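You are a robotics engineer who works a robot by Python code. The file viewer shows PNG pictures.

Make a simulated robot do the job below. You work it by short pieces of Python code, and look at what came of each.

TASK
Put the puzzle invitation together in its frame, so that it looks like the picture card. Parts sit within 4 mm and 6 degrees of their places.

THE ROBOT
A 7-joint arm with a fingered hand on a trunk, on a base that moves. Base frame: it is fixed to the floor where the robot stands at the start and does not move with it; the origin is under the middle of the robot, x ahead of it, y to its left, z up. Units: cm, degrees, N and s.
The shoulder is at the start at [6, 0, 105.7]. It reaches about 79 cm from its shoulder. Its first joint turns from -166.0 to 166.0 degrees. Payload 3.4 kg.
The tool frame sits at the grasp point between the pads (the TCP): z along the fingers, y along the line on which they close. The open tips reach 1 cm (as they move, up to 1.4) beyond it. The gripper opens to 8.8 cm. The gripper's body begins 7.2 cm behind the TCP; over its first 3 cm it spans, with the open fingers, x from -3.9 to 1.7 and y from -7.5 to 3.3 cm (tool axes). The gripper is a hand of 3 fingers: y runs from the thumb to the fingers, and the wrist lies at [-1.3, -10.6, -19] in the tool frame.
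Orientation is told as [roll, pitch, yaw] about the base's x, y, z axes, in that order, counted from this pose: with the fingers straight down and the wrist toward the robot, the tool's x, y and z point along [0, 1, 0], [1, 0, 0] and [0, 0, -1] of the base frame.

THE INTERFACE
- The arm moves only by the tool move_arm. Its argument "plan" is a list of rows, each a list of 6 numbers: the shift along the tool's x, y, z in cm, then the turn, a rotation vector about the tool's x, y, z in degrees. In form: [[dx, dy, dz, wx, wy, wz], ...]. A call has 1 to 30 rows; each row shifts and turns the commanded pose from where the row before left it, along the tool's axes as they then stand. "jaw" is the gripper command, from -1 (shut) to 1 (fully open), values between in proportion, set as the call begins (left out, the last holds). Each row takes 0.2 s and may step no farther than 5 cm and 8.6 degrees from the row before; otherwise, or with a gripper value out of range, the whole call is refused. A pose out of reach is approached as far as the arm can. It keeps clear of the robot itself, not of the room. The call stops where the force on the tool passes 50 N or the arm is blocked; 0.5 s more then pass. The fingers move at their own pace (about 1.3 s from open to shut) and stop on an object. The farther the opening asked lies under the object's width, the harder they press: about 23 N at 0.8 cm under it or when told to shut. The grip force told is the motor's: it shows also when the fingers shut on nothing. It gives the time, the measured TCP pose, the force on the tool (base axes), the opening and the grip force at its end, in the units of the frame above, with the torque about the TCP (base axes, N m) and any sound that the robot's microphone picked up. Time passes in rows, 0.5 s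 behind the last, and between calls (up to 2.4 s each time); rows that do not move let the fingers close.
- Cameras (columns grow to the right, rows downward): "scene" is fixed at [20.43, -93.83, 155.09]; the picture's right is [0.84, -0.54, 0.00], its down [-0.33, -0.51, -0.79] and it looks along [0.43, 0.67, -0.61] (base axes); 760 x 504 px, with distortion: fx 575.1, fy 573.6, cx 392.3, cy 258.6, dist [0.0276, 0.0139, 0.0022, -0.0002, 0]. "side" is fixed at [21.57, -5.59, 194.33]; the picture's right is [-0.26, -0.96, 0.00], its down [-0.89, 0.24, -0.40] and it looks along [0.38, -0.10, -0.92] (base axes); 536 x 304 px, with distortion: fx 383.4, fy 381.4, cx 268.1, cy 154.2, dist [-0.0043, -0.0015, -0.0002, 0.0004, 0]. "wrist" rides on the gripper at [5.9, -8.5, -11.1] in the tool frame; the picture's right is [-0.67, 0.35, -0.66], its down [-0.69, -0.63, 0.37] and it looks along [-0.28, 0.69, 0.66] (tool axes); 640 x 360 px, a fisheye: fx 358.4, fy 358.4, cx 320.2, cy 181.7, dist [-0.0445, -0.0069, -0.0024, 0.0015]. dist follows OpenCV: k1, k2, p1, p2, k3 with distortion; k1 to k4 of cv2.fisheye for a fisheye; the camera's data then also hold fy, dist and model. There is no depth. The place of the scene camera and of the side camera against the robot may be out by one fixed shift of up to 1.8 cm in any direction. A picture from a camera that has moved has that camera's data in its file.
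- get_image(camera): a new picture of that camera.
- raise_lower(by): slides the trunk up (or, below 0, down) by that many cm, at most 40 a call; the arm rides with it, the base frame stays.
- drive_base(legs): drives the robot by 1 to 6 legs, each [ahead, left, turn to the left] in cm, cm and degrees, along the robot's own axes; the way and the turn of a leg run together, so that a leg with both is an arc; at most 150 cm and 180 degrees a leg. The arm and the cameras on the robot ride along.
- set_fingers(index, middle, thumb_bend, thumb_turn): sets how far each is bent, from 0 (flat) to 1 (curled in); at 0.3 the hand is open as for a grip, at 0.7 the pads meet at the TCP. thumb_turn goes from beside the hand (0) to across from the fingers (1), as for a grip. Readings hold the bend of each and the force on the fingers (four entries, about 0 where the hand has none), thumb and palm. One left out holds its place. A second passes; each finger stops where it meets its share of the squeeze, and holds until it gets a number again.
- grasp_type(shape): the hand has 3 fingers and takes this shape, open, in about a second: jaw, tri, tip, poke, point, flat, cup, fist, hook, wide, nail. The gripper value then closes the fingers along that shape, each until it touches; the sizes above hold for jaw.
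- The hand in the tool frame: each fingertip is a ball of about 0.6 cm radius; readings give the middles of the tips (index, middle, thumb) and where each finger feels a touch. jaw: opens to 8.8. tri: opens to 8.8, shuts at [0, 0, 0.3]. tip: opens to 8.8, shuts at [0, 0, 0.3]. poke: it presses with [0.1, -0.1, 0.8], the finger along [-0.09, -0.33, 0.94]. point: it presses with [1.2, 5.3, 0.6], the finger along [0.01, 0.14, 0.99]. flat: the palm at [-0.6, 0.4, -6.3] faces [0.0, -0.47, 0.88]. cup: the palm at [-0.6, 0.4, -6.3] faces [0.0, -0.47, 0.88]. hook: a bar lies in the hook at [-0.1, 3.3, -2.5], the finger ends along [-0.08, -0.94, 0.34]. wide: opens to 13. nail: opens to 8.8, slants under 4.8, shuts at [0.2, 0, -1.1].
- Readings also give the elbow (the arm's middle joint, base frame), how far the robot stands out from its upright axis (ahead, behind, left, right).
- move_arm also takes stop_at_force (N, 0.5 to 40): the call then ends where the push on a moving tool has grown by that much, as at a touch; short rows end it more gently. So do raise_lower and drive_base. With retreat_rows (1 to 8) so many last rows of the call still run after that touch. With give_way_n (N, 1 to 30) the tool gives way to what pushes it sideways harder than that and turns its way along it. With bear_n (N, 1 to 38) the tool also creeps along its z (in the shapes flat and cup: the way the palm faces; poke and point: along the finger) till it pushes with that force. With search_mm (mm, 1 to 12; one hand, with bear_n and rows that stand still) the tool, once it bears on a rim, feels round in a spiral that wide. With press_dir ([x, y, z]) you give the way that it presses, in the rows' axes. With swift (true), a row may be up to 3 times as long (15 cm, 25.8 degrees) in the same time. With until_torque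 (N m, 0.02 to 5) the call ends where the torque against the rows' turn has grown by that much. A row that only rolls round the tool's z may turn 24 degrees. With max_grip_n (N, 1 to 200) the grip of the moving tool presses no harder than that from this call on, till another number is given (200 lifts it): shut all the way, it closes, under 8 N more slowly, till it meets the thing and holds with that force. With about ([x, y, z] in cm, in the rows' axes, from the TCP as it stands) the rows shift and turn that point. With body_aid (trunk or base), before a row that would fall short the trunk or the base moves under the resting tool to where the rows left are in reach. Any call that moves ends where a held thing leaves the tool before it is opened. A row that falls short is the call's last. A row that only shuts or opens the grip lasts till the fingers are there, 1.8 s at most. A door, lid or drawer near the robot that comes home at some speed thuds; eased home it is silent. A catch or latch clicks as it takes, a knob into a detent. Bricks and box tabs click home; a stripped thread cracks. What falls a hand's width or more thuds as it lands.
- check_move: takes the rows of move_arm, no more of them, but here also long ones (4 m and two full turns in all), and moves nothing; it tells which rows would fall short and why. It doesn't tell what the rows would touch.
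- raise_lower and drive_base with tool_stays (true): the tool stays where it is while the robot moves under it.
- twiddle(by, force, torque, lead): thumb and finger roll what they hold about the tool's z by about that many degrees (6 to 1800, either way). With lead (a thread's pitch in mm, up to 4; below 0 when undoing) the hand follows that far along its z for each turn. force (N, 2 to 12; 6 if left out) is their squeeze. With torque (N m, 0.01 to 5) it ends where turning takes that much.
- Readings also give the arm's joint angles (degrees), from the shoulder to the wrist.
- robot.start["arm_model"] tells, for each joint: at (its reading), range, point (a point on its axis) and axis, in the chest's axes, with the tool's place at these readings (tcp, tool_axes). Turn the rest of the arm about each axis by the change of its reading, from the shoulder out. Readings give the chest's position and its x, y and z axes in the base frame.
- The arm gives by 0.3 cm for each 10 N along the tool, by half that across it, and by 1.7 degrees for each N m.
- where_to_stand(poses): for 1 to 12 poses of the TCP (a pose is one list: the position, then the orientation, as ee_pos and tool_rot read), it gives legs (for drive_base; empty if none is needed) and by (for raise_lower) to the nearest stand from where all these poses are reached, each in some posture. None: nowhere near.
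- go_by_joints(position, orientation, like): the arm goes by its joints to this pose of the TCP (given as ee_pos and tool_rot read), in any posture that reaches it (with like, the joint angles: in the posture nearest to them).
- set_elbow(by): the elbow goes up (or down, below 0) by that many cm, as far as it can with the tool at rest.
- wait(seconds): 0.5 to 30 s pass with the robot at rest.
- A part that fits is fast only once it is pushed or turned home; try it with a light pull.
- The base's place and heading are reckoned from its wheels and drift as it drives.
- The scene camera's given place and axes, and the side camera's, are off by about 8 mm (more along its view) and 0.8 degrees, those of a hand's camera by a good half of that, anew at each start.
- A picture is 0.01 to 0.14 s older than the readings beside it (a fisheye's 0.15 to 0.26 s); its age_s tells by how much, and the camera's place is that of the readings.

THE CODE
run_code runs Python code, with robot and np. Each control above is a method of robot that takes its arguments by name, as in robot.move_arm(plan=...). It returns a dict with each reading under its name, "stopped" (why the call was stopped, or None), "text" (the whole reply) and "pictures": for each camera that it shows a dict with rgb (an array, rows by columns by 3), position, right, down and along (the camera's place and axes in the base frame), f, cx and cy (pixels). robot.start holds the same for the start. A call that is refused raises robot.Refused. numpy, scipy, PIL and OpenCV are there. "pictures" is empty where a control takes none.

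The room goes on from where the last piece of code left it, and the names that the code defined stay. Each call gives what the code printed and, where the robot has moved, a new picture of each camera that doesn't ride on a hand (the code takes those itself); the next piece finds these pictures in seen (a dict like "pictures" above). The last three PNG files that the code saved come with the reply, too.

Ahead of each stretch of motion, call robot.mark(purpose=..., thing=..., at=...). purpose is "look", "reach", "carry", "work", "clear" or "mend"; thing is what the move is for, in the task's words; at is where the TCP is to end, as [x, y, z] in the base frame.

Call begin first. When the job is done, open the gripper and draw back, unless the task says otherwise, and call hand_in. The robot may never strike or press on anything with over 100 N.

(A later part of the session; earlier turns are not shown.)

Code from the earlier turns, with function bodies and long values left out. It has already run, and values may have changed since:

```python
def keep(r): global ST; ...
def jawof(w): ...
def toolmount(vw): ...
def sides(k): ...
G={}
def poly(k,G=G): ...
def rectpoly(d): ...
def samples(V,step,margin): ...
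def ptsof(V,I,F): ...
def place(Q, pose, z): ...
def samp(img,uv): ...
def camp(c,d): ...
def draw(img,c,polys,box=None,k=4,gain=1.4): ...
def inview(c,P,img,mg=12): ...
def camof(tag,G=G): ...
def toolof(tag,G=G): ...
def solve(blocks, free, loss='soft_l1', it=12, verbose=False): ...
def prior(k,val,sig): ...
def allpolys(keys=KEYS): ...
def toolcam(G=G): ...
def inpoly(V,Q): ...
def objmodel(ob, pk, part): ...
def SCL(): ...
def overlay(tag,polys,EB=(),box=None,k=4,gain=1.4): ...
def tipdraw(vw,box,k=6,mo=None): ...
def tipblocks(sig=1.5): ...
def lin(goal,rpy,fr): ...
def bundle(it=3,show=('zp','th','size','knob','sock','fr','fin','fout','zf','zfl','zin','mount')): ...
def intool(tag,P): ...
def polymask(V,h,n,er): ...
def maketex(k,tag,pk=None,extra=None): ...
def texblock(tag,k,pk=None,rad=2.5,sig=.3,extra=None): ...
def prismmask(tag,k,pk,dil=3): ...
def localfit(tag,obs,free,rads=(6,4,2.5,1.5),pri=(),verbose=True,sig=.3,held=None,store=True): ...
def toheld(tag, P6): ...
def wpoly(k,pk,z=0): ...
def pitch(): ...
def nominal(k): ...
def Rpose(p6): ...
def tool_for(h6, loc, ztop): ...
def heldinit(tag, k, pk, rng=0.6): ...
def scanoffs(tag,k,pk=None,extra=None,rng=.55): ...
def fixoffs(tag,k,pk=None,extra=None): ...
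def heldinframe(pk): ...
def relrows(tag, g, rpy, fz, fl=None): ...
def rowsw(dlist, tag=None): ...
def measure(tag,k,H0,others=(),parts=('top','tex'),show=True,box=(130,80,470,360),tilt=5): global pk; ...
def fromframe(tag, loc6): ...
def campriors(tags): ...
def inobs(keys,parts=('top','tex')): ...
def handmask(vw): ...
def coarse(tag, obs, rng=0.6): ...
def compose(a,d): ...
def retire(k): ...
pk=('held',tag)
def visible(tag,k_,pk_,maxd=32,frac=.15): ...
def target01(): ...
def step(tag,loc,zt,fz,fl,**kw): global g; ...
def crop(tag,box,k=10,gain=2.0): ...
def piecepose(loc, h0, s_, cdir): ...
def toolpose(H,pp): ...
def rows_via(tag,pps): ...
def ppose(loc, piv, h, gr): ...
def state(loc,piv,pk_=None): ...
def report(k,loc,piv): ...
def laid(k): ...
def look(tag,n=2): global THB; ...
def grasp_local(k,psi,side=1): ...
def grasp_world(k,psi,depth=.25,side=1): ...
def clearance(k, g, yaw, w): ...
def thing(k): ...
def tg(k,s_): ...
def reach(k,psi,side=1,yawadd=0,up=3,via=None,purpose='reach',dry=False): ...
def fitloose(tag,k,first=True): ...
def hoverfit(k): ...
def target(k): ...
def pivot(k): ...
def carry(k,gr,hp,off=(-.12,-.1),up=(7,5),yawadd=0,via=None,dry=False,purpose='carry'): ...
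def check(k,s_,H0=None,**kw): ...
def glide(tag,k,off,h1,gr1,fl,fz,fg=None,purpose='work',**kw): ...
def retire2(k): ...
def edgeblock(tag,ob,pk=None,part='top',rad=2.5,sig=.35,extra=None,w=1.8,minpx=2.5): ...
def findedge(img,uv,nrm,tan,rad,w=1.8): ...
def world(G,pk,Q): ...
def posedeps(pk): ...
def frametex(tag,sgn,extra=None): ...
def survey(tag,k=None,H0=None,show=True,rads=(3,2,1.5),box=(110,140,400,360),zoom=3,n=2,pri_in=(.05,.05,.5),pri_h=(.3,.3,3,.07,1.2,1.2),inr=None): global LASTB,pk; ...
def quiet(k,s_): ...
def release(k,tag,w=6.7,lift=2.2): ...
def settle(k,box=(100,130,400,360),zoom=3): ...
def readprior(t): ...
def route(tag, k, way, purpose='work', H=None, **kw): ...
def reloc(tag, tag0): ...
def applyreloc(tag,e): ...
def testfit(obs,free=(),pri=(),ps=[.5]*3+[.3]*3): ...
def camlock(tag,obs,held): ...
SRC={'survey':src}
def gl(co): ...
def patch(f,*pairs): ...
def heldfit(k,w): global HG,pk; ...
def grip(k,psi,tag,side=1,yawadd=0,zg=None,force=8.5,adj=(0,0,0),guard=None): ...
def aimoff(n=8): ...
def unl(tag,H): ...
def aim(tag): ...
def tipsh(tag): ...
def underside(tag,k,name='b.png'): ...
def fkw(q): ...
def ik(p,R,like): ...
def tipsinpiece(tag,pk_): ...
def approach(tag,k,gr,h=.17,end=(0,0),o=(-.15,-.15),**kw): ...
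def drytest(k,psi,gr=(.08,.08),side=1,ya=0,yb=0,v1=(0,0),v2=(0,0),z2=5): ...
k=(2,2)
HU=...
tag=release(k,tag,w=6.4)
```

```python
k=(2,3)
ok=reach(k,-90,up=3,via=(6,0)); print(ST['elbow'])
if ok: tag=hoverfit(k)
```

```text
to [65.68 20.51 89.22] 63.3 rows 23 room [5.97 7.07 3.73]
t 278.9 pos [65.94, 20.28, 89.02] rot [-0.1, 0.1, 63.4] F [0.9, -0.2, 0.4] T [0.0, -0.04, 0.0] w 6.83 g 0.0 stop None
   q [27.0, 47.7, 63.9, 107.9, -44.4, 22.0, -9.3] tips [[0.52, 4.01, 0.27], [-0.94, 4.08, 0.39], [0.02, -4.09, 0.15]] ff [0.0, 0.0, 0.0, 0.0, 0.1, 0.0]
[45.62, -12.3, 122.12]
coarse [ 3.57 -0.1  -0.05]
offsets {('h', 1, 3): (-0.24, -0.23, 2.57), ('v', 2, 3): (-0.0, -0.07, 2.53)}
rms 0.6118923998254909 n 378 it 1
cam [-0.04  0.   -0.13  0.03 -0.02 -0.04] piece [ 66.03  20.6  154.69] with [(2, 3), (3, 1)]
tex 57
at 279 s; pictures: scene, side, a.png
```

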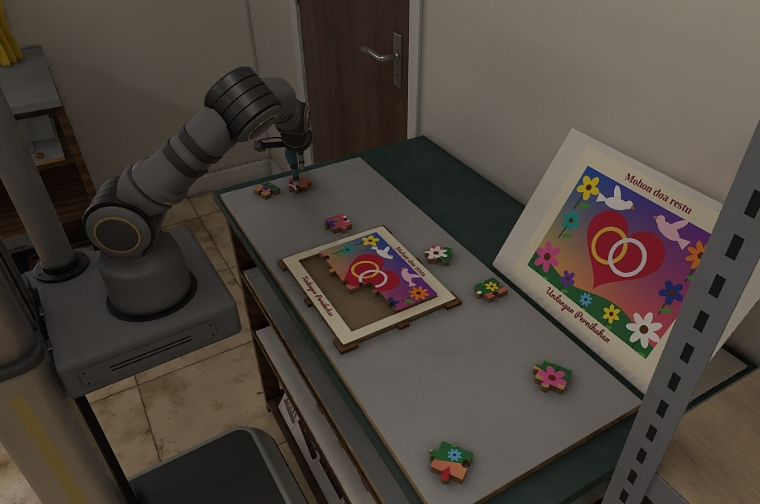

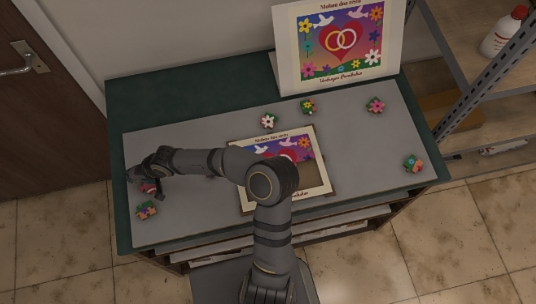

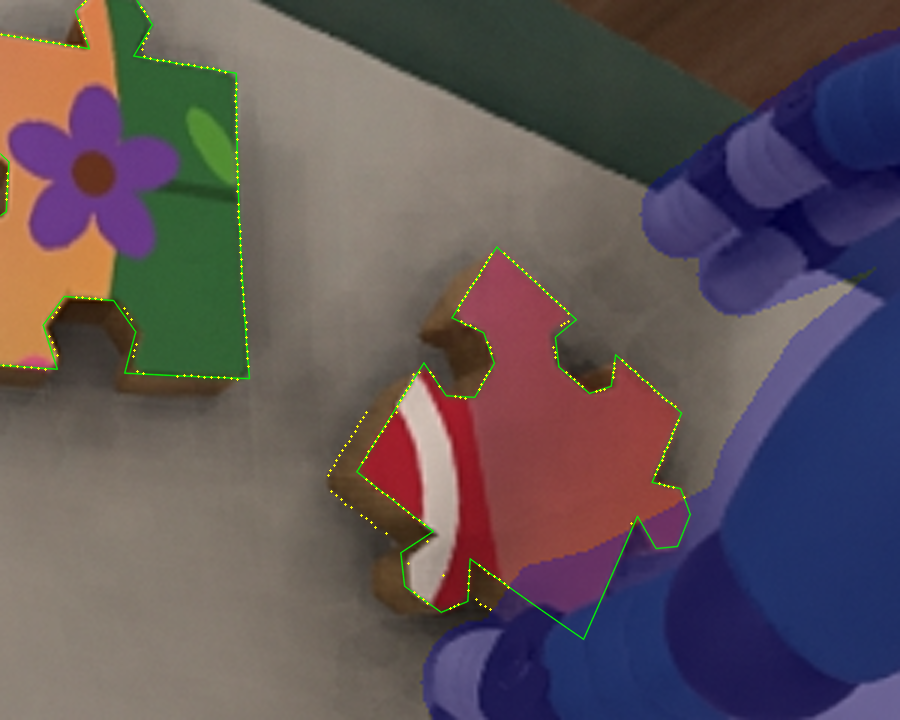

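```python
ok=grip(k,-90,tag,zg=86.66); print(ok,tipsinpiece(pk[1],pk))
g1=[.06,.04]
if ok: ok=carry(k,g1,.9,off=(-.2,-.25),up=(7,5),via=(6,0))
if ok: 
    tag=check(k,'c',H0=HG); HU=G[pk].copy(); a0=aim(tag); print(target(k)-nominal(k),tipsh(tag))
    if np.abs(HU-HG)[[0,1,3]].max()<.15 and np.abs(HU-HG)[[2,4,5]].max()<2.5:
        r=approach(tag,k,g1,h=.22,end=(0,0.02),a0=a0*.6); tag=check(k,'d'); a0=aim(tag); print(tipsh(tag)); underside(tag,k)
```

```text
t 280.3 pos [65.61, 20.33, 86.92] rot [-0.1, 0.0, 62.8] F [-0.7, 0.7, -1.6] T [-0.05, -0.01, 0.01] w 6.83 g 0.1 stop None
   q [24.2, 47.8, 59.6, 109.1, -46.0, 18.0, -7.2] tips [[0.52, 4.01, 0.27], [-0.94, 4.08, 0.39], [0.02, -4.09, 0.15]] ff [0.0, 0.0, 0.0, 0.0, 0.0, 0.0]
to go [0.009 0.149 0.26 ]
t 281.9 pos [65.68, 20.39, 86.62] rot [-0.1, 0.0, 62.8] F [0.0, -0.8, 0.0] T [-0.01, 0.02, 0.02] w 5.03 g 8.3 stop None
   q [23.6, 48.1, 58.8, 108.9, -46.3, 17.5, -7.1] tips [[0.53, 3.11, 0.34], [-1.01, 3.24, 0.26], [-0.01, -3.18, 0.28]] ff [4.6, 3.5, 0.1, 0.1, 8.0, 0.0]
held [ 0.43 -0.21 90.47  0.12  0.1  -0.16] depth [0.46 0.38 0.4 ] score 150
True [[ 0.72 -2.69 -0.46]
 [-0.82 -2.8  -0.37]
 [ 0.23  3.61 -0.41]]
to [ 59.19 -23.09  89.04] [  3.3   2.2 -92.3] rows 25 8.07
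t 287.0 pos [59.11, -23.02, 89.13] rot [3.2, 2.3, -91.9] F [0.0, 0.9, -1.0] T [-0.03, 0.02, -0.02] w 5.03 g 8.5 stop None
   q [9.9, 13.5, -3.7, 127.4, -53.2, 42.1, 121.1] tips [[0.53, 3.11, 0.34], [-0.93, 3.13, 0.35], [-0.01, -3.18, 0.28]] ff [4.8, 3.3, 0.1, 0.0, 8.0, 0.0]
c23_0 lock 1166 cam [-0.04 -0.01 -0.06 -0.04 -0.07 -0.04] fr moved [0. 0. 0.]
  (0, 1) [ 0.05  0.08 -0.22]  (0, 2) [0.04 0.08 0.06]  (0, 3) [0.03 0.11 0.18]  (0, 4) [-0.    0.18 -0.05]  (1, 1) [0.08 0.05 0.22]  (1, 2) [ 0.07  0.04 -0.05]  (1, 3) [ 0.04  0.1  -0.06]  (1, 4) [ 0.02  0.16 -0.33]  (2, 2) [ 0.02  0.08 -0.08]
  held [ 0.42 -0.16 90.73  0.1   0.3   1.17] sd [0.013 0.006 0.093 0.016] score 143 [('top', 80), ('tex', 54), ('bot', 42)]
  off [-0.334 -0.207  0.636] h 0.938 slope [0.036 0.044] corners TR,TL,BL,BR [0.81 1.01 0.85 0.65]
  aim-actual [ 0.06  0.08 -0.03]
[ 0.02706319  0.09745173 -0.03609167] [1.51 1.41 1.79]
t 288.5 pos [59.26, -23.01, 88.54] rot [4.8, 2.0, -93.0] F [0.4, 0.0, 0.6] T [0.04, 0.0, 0.02] w 5.03 g 8.9 stop None
   q [9.0, 14.4, -4.2, 128.0, -55.3, 40.8, 125.8] tips [[0.53, 3.11, 0.34], [-0.93, 3.13, 0.35], [-0.01, -3.18, 0.28]] ff [4.9, 3.3, 0.0, 0.0, 8.0, 0.1]
d23_0 lock 1122 cam [ 0.02  0.06 -0.07  0.02 -0.11  0.09] fr moved [0. 0. 0.]
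  (0, 1) [ 0.05  0.08 -0.22]  (0, 2) [0.04 0.08 0.05]  (0, 3) [0.03 0.11 0.17]  (0, 4) [-0.    0.18 -0.08]  (1, 1) [0.08 0.05 0.24]  (1, 2) [ 0.07  0.04 -0.06]  (1, 3) [ 0.04  0.1  -0.05]  (1, 4) [ 0.03  0.16 -0.33]  (2, 2) [ 0.02  0.09 -0.34]
  held [ 0.43 -0.16 90.75  0.1   0.26  1.26] sd [0.014 0.007 0.101 0.017] score 131 [('top', 83), ('tex', 54), ('bot', 22)]
  off [-0.014 -0.074 -0.272] h 0.287 slope [0.064 0.038] corners TR,TL,BL,BR [ 0.25  0.42  0.14 -0.03]
  aim-actual [ 0.06  0.1  -0.1 ]
[0.91 0.78 1.14]
at 289 s; pictures: scene, side, a.png, b.png
```

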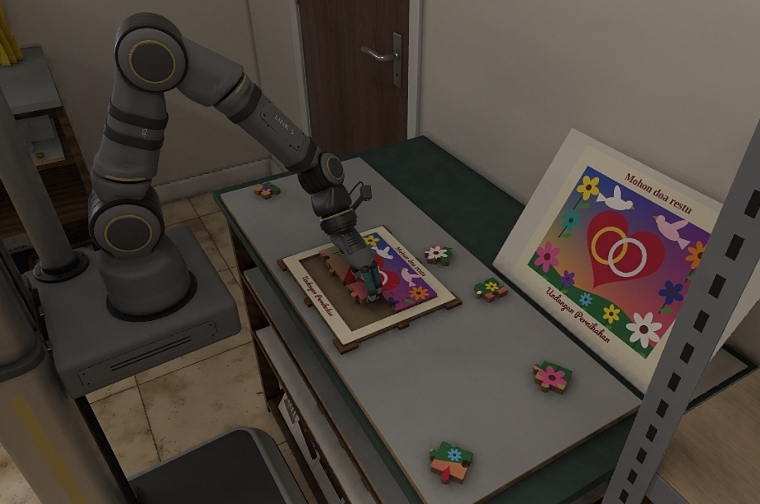

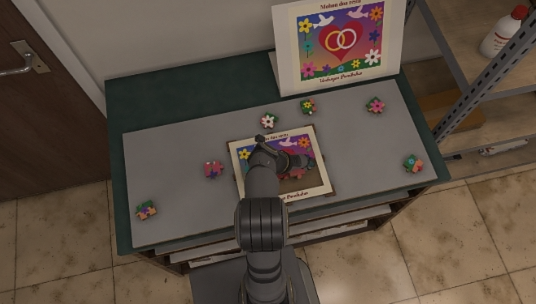

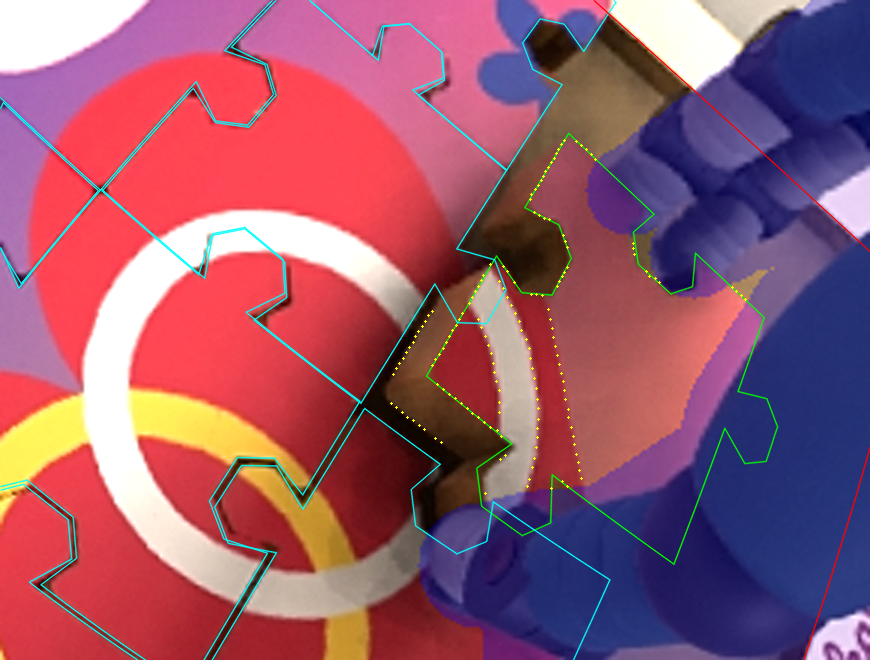

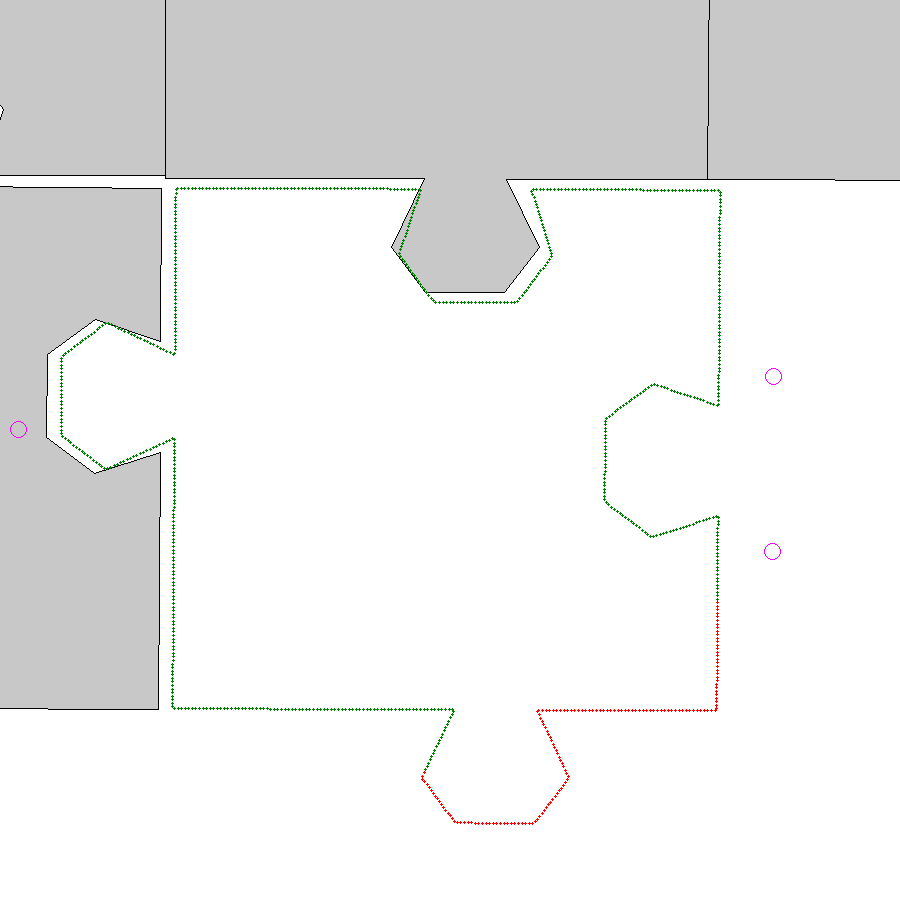

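```python
r=route(tag,k,[(0,-.01,.2,(.06,.045)),(.0,.0,.1,(.055,.05)),(.0,.0,-.01,(.045,.06)),(.0,.0,-.12,(.03,.075))],a0=a0*.4,stop_at_force=3); tag=check(k,'f',H0=HU); a0=aim(tag); print(tipsh(tag)); underside(tag,k)
```

```text
t 290.1 pos [59.37, -23.05, 87.93] rot [2.6, 4.2, -92.7] F [0.1, -0.5, -0.2] T [-0.02, 0.01, 0.0] w 5.03 g 8.2 stop None
   q [10.7, 16.0, -3.6, 126.0, -51.2, 40.8, 120.1] tips [[0.53, 3.11, 0.34], [-0.93, 3.13, 0.35], [-0.01, -3.18, 0.28]] ff [4.8, 3.3, 0.0, 0.0, 7.9, 0.1]
f23_0 lock 1025 cam [ 0.1   0.09 -0.02 -0.06 -0.15  0.11] fr moved [0. 0. 0.]
  (0, 1) [ 0.05  0.08 -0.23]  (0, 2) [0.04 0.09 0.04]  (0, 3) [0.03 0.11 0.12]  (0, 4) [-0.    0.17 -0.08]  (1, 1) [0.08 0.06 0.3 ]  (1, 2) [ 0.08  0.04 -0.1 ]  (1, 3) [0.05 0.1  0.05]  (1, 4) [ 0.03  0.14 -0.26]  (2, 2) [ 0.04  0.09 -0.09]
  held [ 0.43 -0.17 90.63  0.1   0.36  1.51] sd [0.017 0.009 0.105 0.021] score 113 [('top', 81), ('tex', 54)]
  off [ 0.052 -0.028 -0.11 ] h -0.097 slope [0.023 0.078] corners TR,TL,BL,BR [-0.42 -0.07 -0.17 -0.52]
  aim-actual [-0.04  0.1  -0.07]
[0.29 0.21 0.78]
at 290 s; pictures: scene, side, a.png, b.png
```

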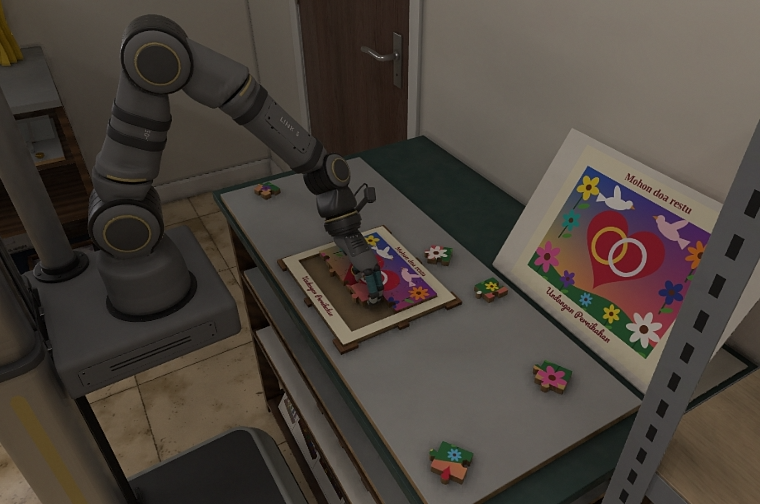

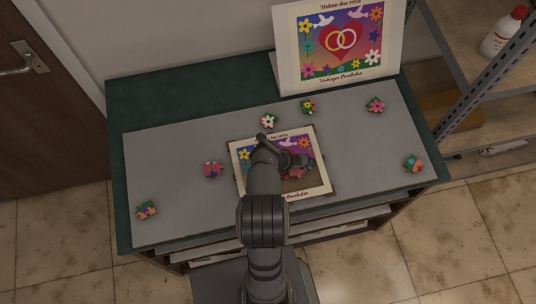

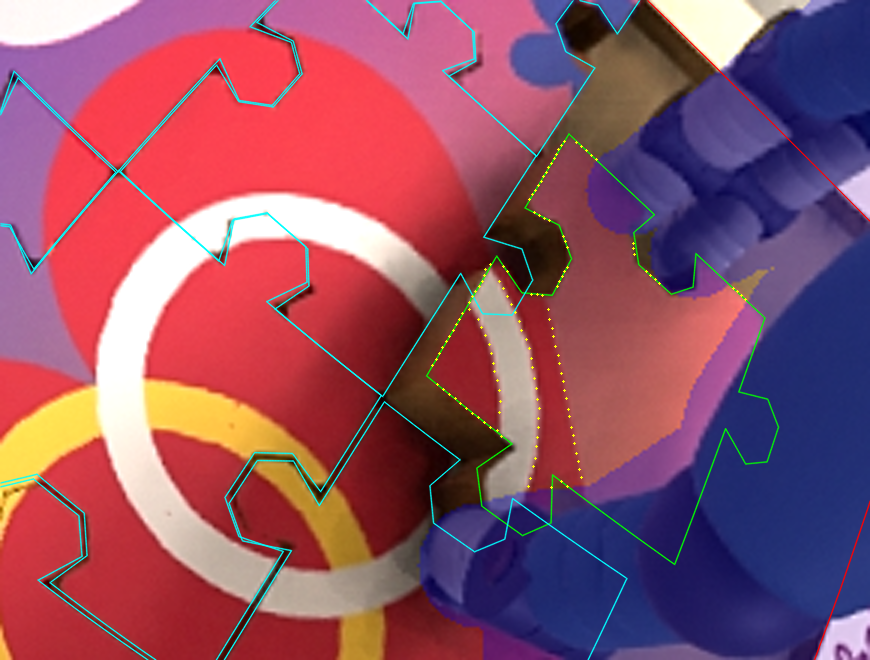

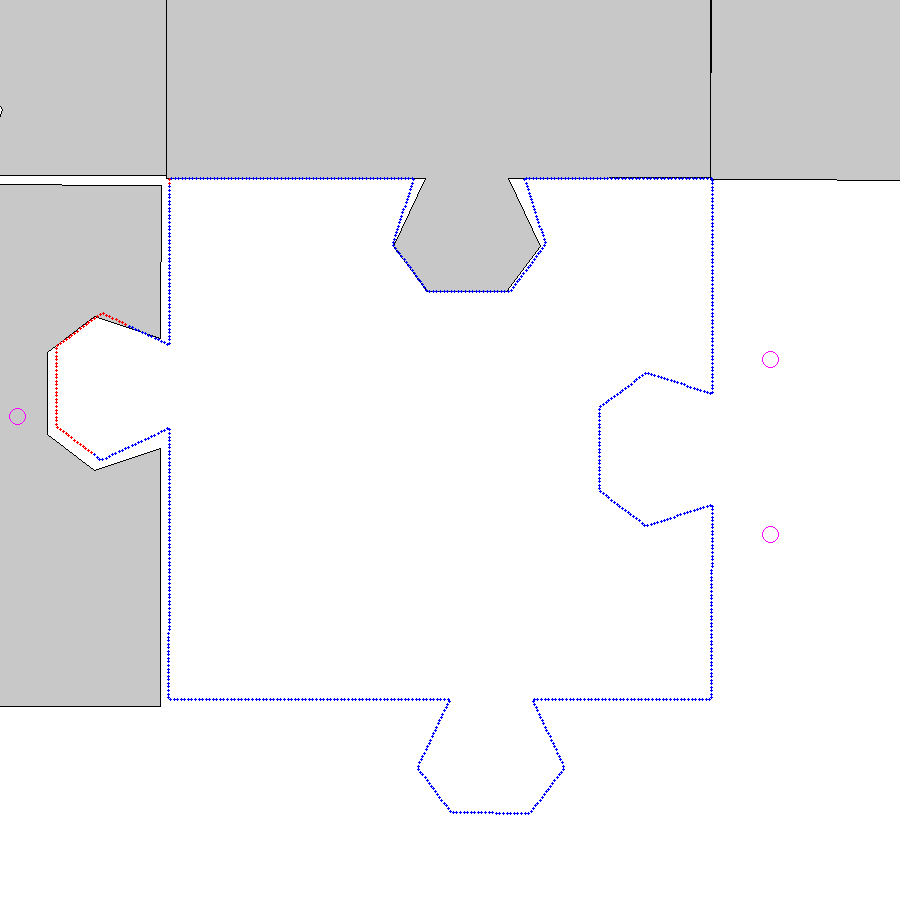

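```python
tag=release(k,tag,w=6.6)
print(sides((2,4)))
for v1,v2 in[((0,0),(0,0)),((6,0),(6,0))]: drytest((2,4),-90,v1=v1,v2=v2)
drytest((2,4),180,yb=-360,v1=(6,0),v2=(0,0))
print(G[2,4],grasp_world((2,4),-90),grasp_world((2,4),180))
```

```text
t 292.9 pos [59.26, -22.8, 90.06] rot [-0.1, -0.2, -92.9] F [0.2, -0.1, -0.9] T [-0.01, 0.01, -0.01] w 6.71 g 0.0 stop None
   q [8.4, 14.6, -3.0, 124.2, -51.7, 48.3, 119.5] tips [[0.54, 3.77, 0.39], [-0.91, 3.71, 0.32], [-0.01, -4.01, 0.31]] ff [0.0, 0.1, 0.1, 0.0, 0.0, 0.0]
r23_0 lock 1036 cam [ 0.13 -0.03 -0.04  0.06 -0.11  0.16] fr moved [0. 0. 0.]
  (0, 1) [ 0.06  0.08 -0.2 ]  (0, 2) [0.05 0.09 0.03]  (0, 3) [0.04 0.12 0.14]  (0, 4) [ 0.01  0.17 -0.01]  (1, 1) [0.08 0.06 0.31]  (1, 2) [ 0.07  0.05 -0.31]  (1, 3) [ 0.05  0.11 -0.13]  (1, 4) [ 0.04  0.14 -0.15]  (2, 2) [ 0.05  0.13 -0.32]
  held [ 0.48 -0.16 91.24 -3.07 -1.2  -0.18] sd [0.021 0.016 0.089 0.036] score 105 [('top', 80), ('tex', 57)]
  top corners over laid level [-0.1  -0.21 -0.22 -0.12] off nominal [-0.02 -0.01  0.41]
[('T', (1, 0), (0, 1), 1, ('h', 1, 4)), ('L', (0, 1), (-1, 0), 1, ('v', 2, 3)), ('B', (-1, 0), (0, -1), -1, ('h', 2, 4)), ('R', (0, -1), (1, 0), 0, ('v', 2, 4))]
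(2, 4) -90 (0, 0) (0, 0) yaws -93 86 -92 room [8.62 8.56 0.42] every row is in reach
(2, 4) -90 (6, 0) (6, 0) yaws -93 86 -92 room [8.62 8.56 0.42] every row is in reach
(2, 4) 180 (6, 0) (0, 0) yaws -93 -5 -183 room [5.38 3.93 5.31] every row is in reach
[  66.30054397    0.81363394 -184.2686979 ] (array([66.36680644,  0.53292306, 86.62210106]), np.float64(85.73130209784694), np.float64(5.487631115513343)) (array([66.04482139,  1.08215126, 86.62210106]), np.float64(-4.982791493343996), np.float64(5.296268704380584))
at 293 s; pictures: scene, side, a.png
```

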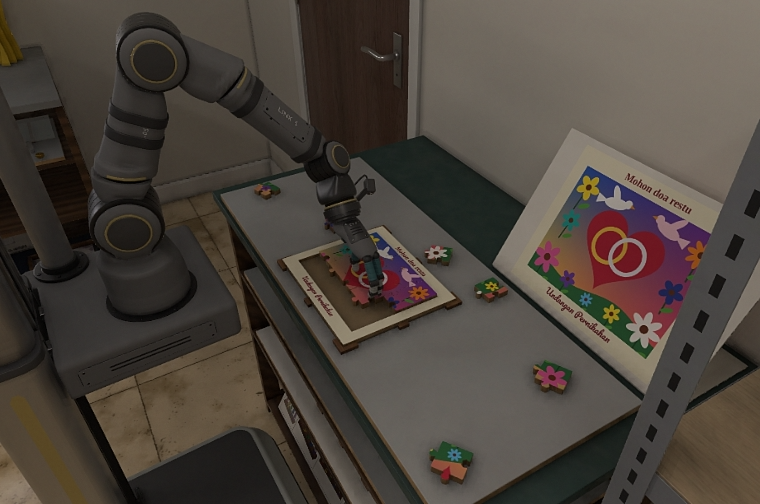

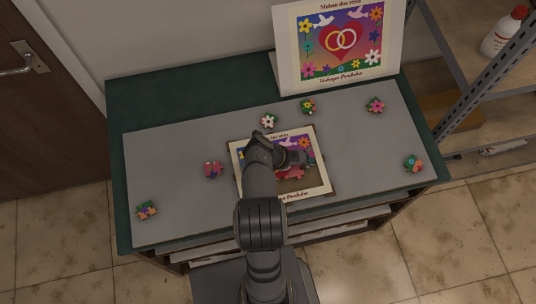

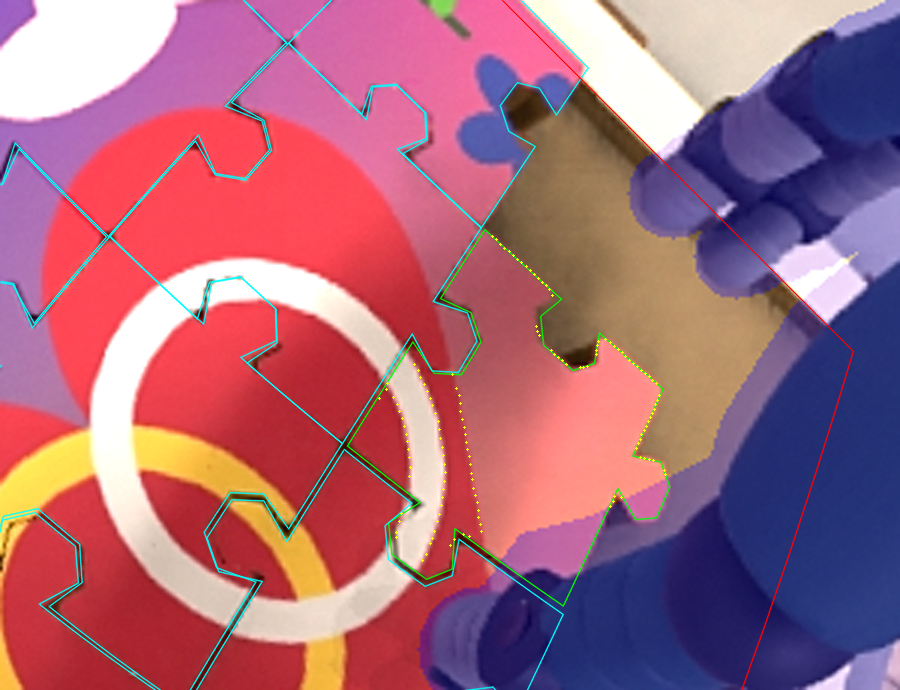

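```python
def forcelaid(k,tag):
    laid(k); G['in',k]=target(k); survey(tag,None,show=False,pri_in=(.1,.1,.7),inr=(4,3))
forcelaid(k,tag)
k=(2,4)
ok=reach(k,-90,up=3,via=(6,0)); print(ST['elbow'])
if ok: tag=hoverfit(k)
```

```text
r23_0 lock 1159 cam [ 0.13 -0.02 -0.03  0.06 -0.09  0.14] fr moved [0. 0. 0.]
  (0, 1) [ 0.06  0.09 -0.21]  (0, 2) [0.05 0.09 0.01]  (0, 3) [0.04 0.12 0.13]  (0, 4) [ 0.01  0.17 -0.03]  (1, 1) [0.08 0.06 0.32]  (1, 2) [ 0.08  0.05 -0.33]  (1, 3) [ 0.06  0.11 -0.16]  (1, 4) [ 0.04  0.14 -0.15]  (2, 2) [ 0.05  0.13 -0.36]  (2, 3) [0.06 0.07 0.15]*
to [66.37  0.53 89.22] 85.7 rows 26 room [8.62 8.56 0.42]
t 298.2 pos [66.47, 0.54, 89.17] rot [0.1, 0.0, 86.0] F [0.0, 0.6, 0.0] T [-0.02, -0.02, 0.04] w 6.98 g 0.1 stop None
   q [61.2, 64.9, 76.9, 103.3, -31.7, 52.9, -67.3] tips [[0.5, 3.97, 0.31], [-0.9, 3.95, 0.35], [0.04, -4.13, 0.23]] ff [0.0, 0.0, 0.0, 0.1, 0.1, 0.1]
[40.87, -24.99, 115.9]
coarse [ 4.3 -0.  -0. ]
offsets {('h', 1, 4): (-0.31, -0.33, 1.59), ('v', 2, 3): (-0.09, -0.03, 3.24), ('h', 2, 4): (0.04, 0.05, 2.92)}
rms 0.48828552999370906 n 271 it 2
cam [0.01 0.   0.02 0.13 0.08 0.16] piece [  66.3     0.83 -184.33] with [(2, 4)]
tex 120
at 298 s; pictures: scene, side, a.png
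```

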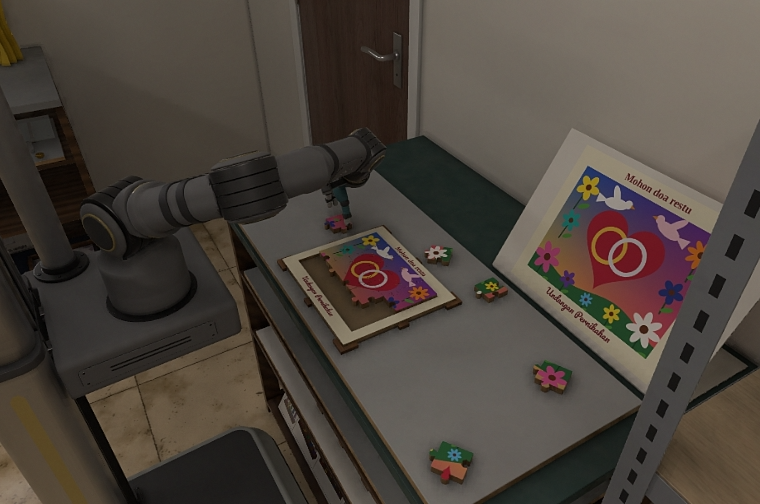

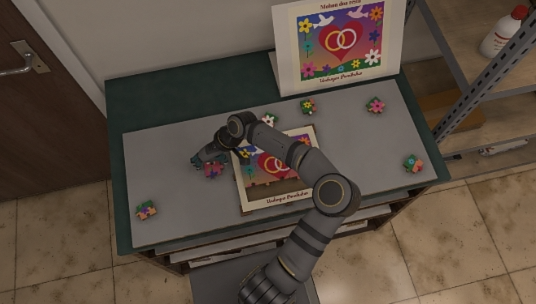

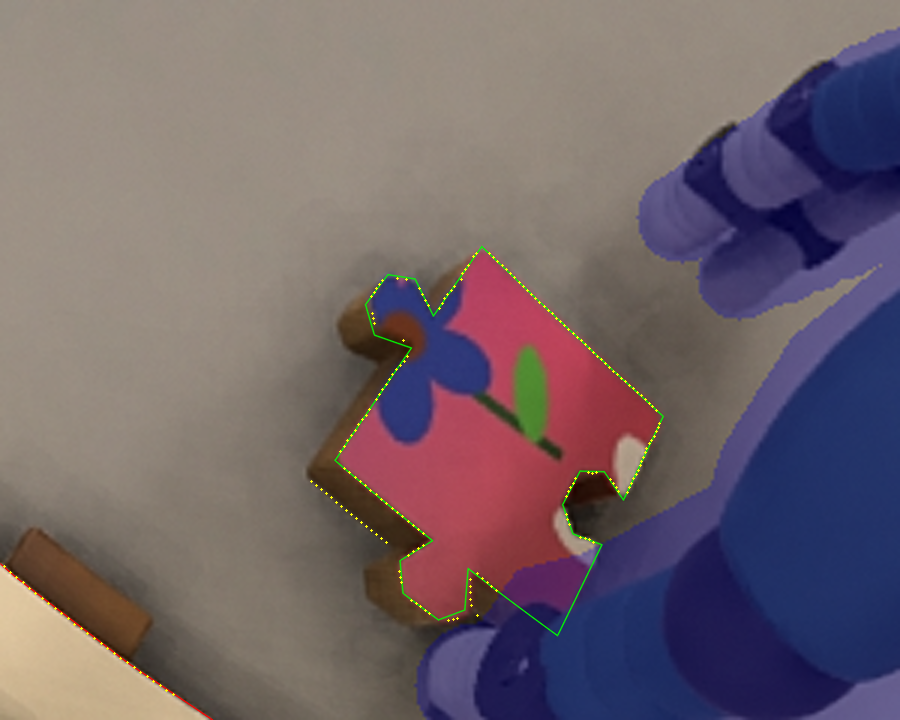

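```python
ok=grip(k,-90,tag,zg=86.69); print(ok,tipsinpiece(pk[1],pk))
g1=[.05,.045]
if ok: ok=carry(k,g1,.9,off=(-.2,-.25),up=(7,5),via=(6,0))
if ok: 
    tag=check(k,'c',H0=HG); HU=G[pk].copy(); a0=aim(tag); print(target(k)-nominal(k),tipsh(tag))
    if np.abs(HU-HG)[[0,1,3]].max()<.15 and np.abs(HU-HG)[[2,4,5]].max()<2.5:
        r=approach(tag,k,g1,h=.22,end=(0,0.05),a0=a0*.6); tag=check(k,'d'); a0=aim(tag); print(tipsh(tag)); underside(tag,k)
```

```text
t 299.7 pos [66.23, 0.58, 86.96] rot [-0.4, 0.2, 85.4] F [0.6, -0.7, -0.8] T [-0.01, 0.01, 0.01] w 6.98 g 0.0 stop None
   q [61.0, 65.9, 74.4, 105.1, -33.3, 49.4, -67.6] tips [[0.5, 3.97, 0.31], [-0.9, 3.95, 0.35], [0.04, -4.13, 0.23]] ff [0.0, 0.1, 0.0, 0.0, 0.0, 0.0]
to go [-0.12  -0.026  0.27 ]
t 301.5 pos [66.36, 0.5, 86.77] rot [-0.4, 0.2, 85.4] F [0.5, -0.9, 1.2] T [-0.03, 0.0, 0.05] w 5.16 g 8.3 stop None
   q [60.7, 66.3, 74.0, 104.6, -33.5, 49.3, -67.9] tips [[0.47, 3.2, 0.42], [-0.9, 3.15, 0.38], [-0.05, -3.12, 0.37]] ff [3.3, 2.1, 0.1, 0.0, 5.3, 0.0]
held [ 0.34  0.04 89.53 -0.1  -0.6  -0.17] depth [0.32 0.28 0.27] score 209
True [[ 0.45 -2.85 -0.35]
 [-0.92 -2.82 -0.31]
 [-0.12  3.46 -0.24]]
to [ 58.81 -27.75  89.25] [  2.7   3.2 -91.3] rows 28 7.94
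t 307.2 pos [58.8, -27.85, 89.09] rot [2.3, 3.4, -91.0] F [0.5, 0.1, -0.4] T [-0.02, 0.05, 0.0] w 4.97 g 8.5 stop None
   q [24.4, 15.5, 2.3, 123.8, -54.8, 38.8, 112.9] tips [[0.43, 3.17, 0.24], [-0.96, 3.12, 0.26], [0.09, -3.14, 0.16]] ff [4.8, 3.5, 0.0, 0.0, 8.3, 0.0]
c24_0 lock 783 cam [ 0.05  0.02  0.07  0.05 -0.1   0.06] fr moved [0. 0. 0.]
  (0, 2) [ 0.05  0.09 -0.01]  (0, 3) [0.03 0.13 0.14]  (0, 4) [ 0.    0.17 -0.01]  (1, 2) [ 0.06  0.07 -0.07]  (1, 3) [ 0.03  0.12 -0.39]  (1, 4) [0.03 0.13 0.06]  (2, 3) [0.05 0.08 0.07]
  held [ 0.38  0.07 88.82 -0.07  0.1   0.56] sd [0.009 0.005 0.062 0.011] score 191 [('top', 94), ('tex', 115), ('bot', 25)]
  off [-0.099 -0.305 -0.368] h 0.905 slope [0.032 0.062] corners TR,TL,BL,BR [0.69 0.97 0.83 0.55]
  aim-actual [-0.01  0.06 -0.11]
[0.04038    0.10767926 0.0335828 ] [1.62 1.55 2.07]
t 308.7 pos [58.9, -27.39, 88.55] rot [3.9, 2.6, -90.9] F [0.0, 0.6, 0.1] T [-0.01, 0.02, -0.01] w 4.93 g 8.6 stop None
   q [22.9, 15.9, 1.6, 125.4, -58.5, 37.4, 118.3] tips [[0.43, 3.17, 0.24], [-0.96, 3.12, 0.26], [-0.01, -3.19, 0.19]] ff [4.8, 3.8, 0.0, 0.0, 8.4, 0.0]
d24_0 lock 805 cam [ 0.06  0.05  0.01 -0.02  0.02  0.06] fr moved [0. 0. 0.]
  (0, 2) [0.04 0.11 0.21]  (0, 3) [0.03 0.14 0.12]  (0, 4) [ 0.    0.18 -0.05]  (1, 2) [ 0.06  0.08 -0.11]  (1, 3) [ 0.03  0.12 -0.42]  (1, 4) [ 0.03  0.14 -0.  ]  (2, 3) [0.03 0.1  0.12]
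  held [ 0.4   0.02 89.69 -0.09  0.08  0.95] sd [0.009 0.005 0.064 0.012] score 178 [('top', 91), ('tex', 114), ('bot', 8)]
  off [-0.056  0.036  0.602] h 0.214 slope [0.05  0.046] corners TR,TL,BL,BR [ 0.13  0.34  0.12 -0.09]
  aim-actual [ 0.   -0.04 -0.05]
[1.06 0.95 1.36]
at 309 s; pictures: scene, side, a.png, b.png
```

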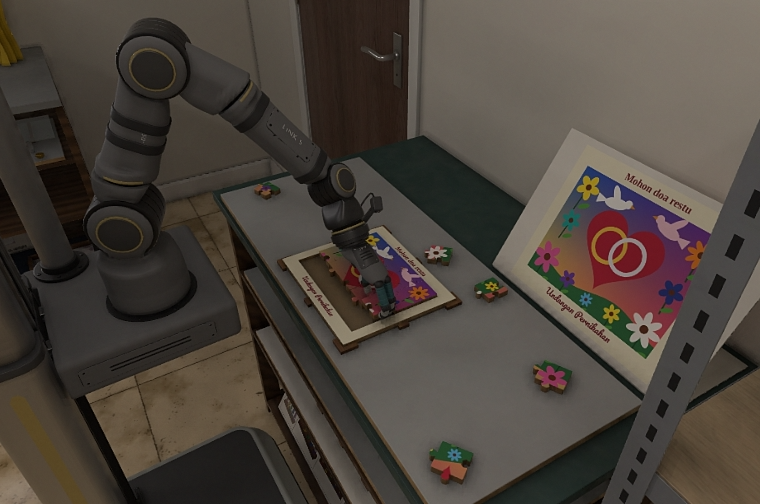

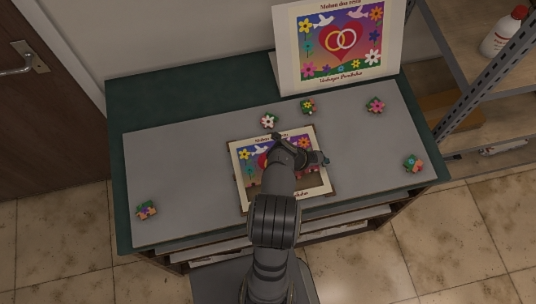

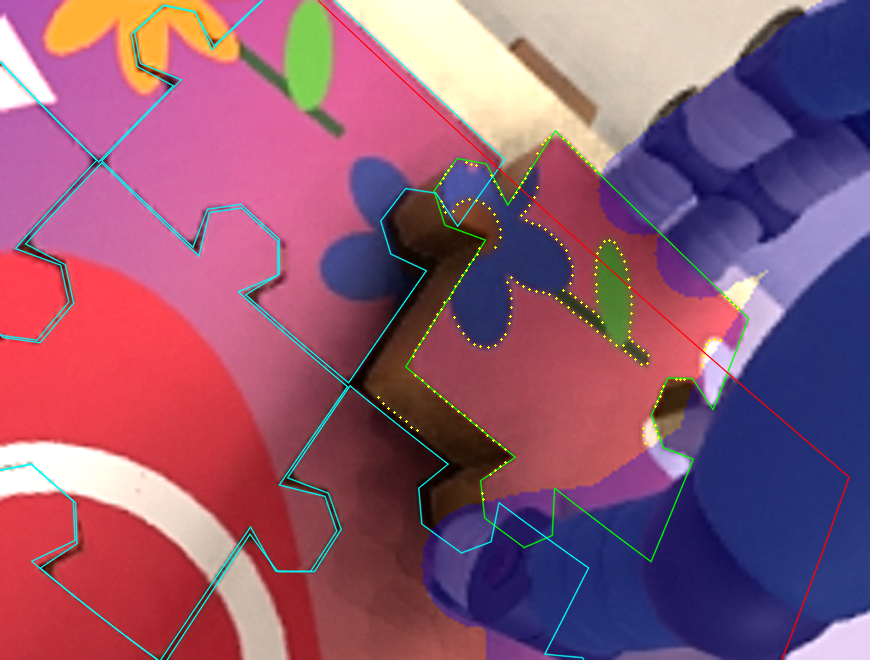

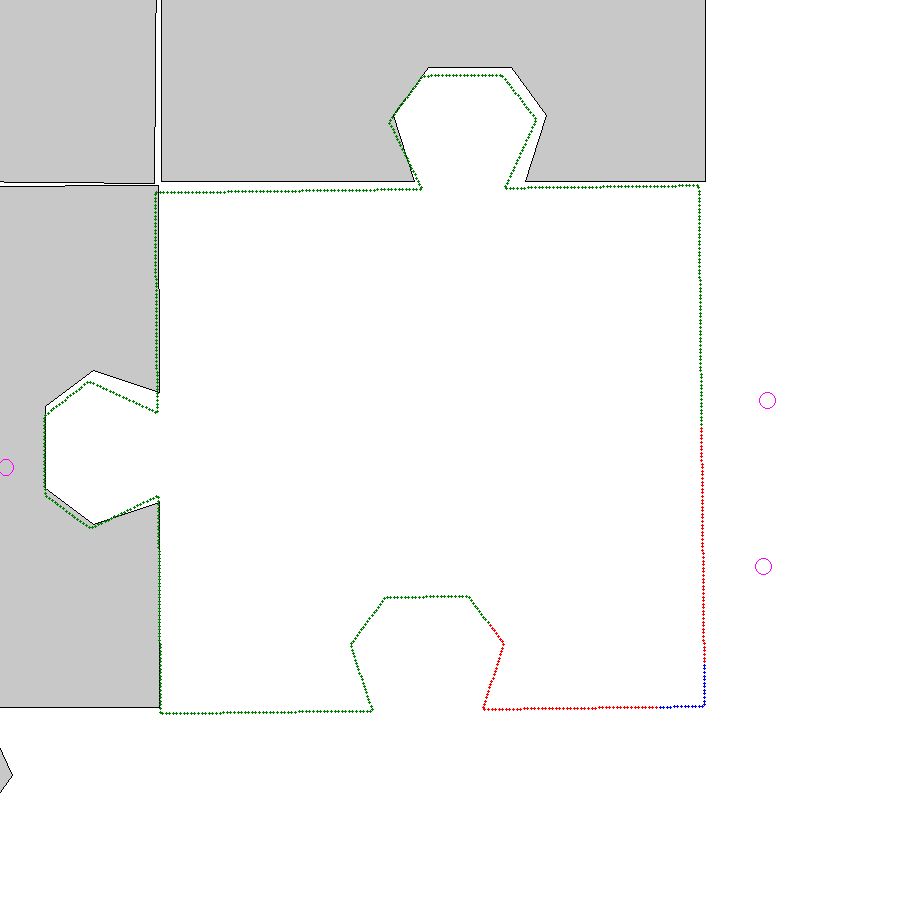

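```python
SRC['grip']=SRC['grip'].replace("[4]<4:","[4]<7:"); exec(SRC['grip'])
r=route(tag,k,[(-.01,.0,.16,(.05,.046)),(.0,-.005,.08,(.05,.05)),(.0,-.005,-.04,(.04,.05)),(.0,-.005,-.15,(.03,.05)),(.0,-.005,-.26,(.03,.05))],a0=a0*.3,stop_at_force=3); tag=check(k,'f'); a0=aim(tag); print(tipsh(tag)); underside(tag,k)
```

```text
t 310.5 pos [59.01, -27.61, 88.14] rot [2.6, 2.6, -91.4] F [-0.2, 1.3, 0.1] T [-0.03, -0.04, -0.02] w 4.93 g 8.5 stop None
   q [22.9, 17.3, 1.7, 124.3, -57.7, 38.5, 117.6] tips [[0.43, 3.17, 0.24], [-0.96, 3.12, 0.26], [-0.01, -3.19, 0.19]] ff [4.8, 3.7, 0.0, 0.0, 8.4, 0.0]
f24_0 lock 658 cam [-0.04  0.13  0.02  0.02 -0.02  0.02] fr moved [0. 0. 0.]
  (0, 2) [0.04 0.11 0.19]  (0, 3) [0.04 0.14 0.14]  (0, 4) [ 0.    0.18 -0.06]  (1, 2) [ 0.06  0.08 -0.07]  (1, 3) [ 0.01  0.1  -0.19]  (1, 4) [0.01 0.09 0.96]*  (2, 3) [-0.01  0.07 -0.06]
  held [ 0.38  0.03 89.72 -0.07  0.16  0.79] sd [0.01  0.006 0.062 0.013] score 174 [('top', 91), ('tex', 114)]
  off [-0.022  0.029 -0.073] h -0.176 slope [0.032 0.049] corners TR,TL,BL,BR [-0.33 -0.1  -0.24 -0.46]
  aim-actual [ 0.05  0.03 -0.12]
[0.62 0.54 0.95]
at 311 s; pictures: scene, side, a.png, b.png
```

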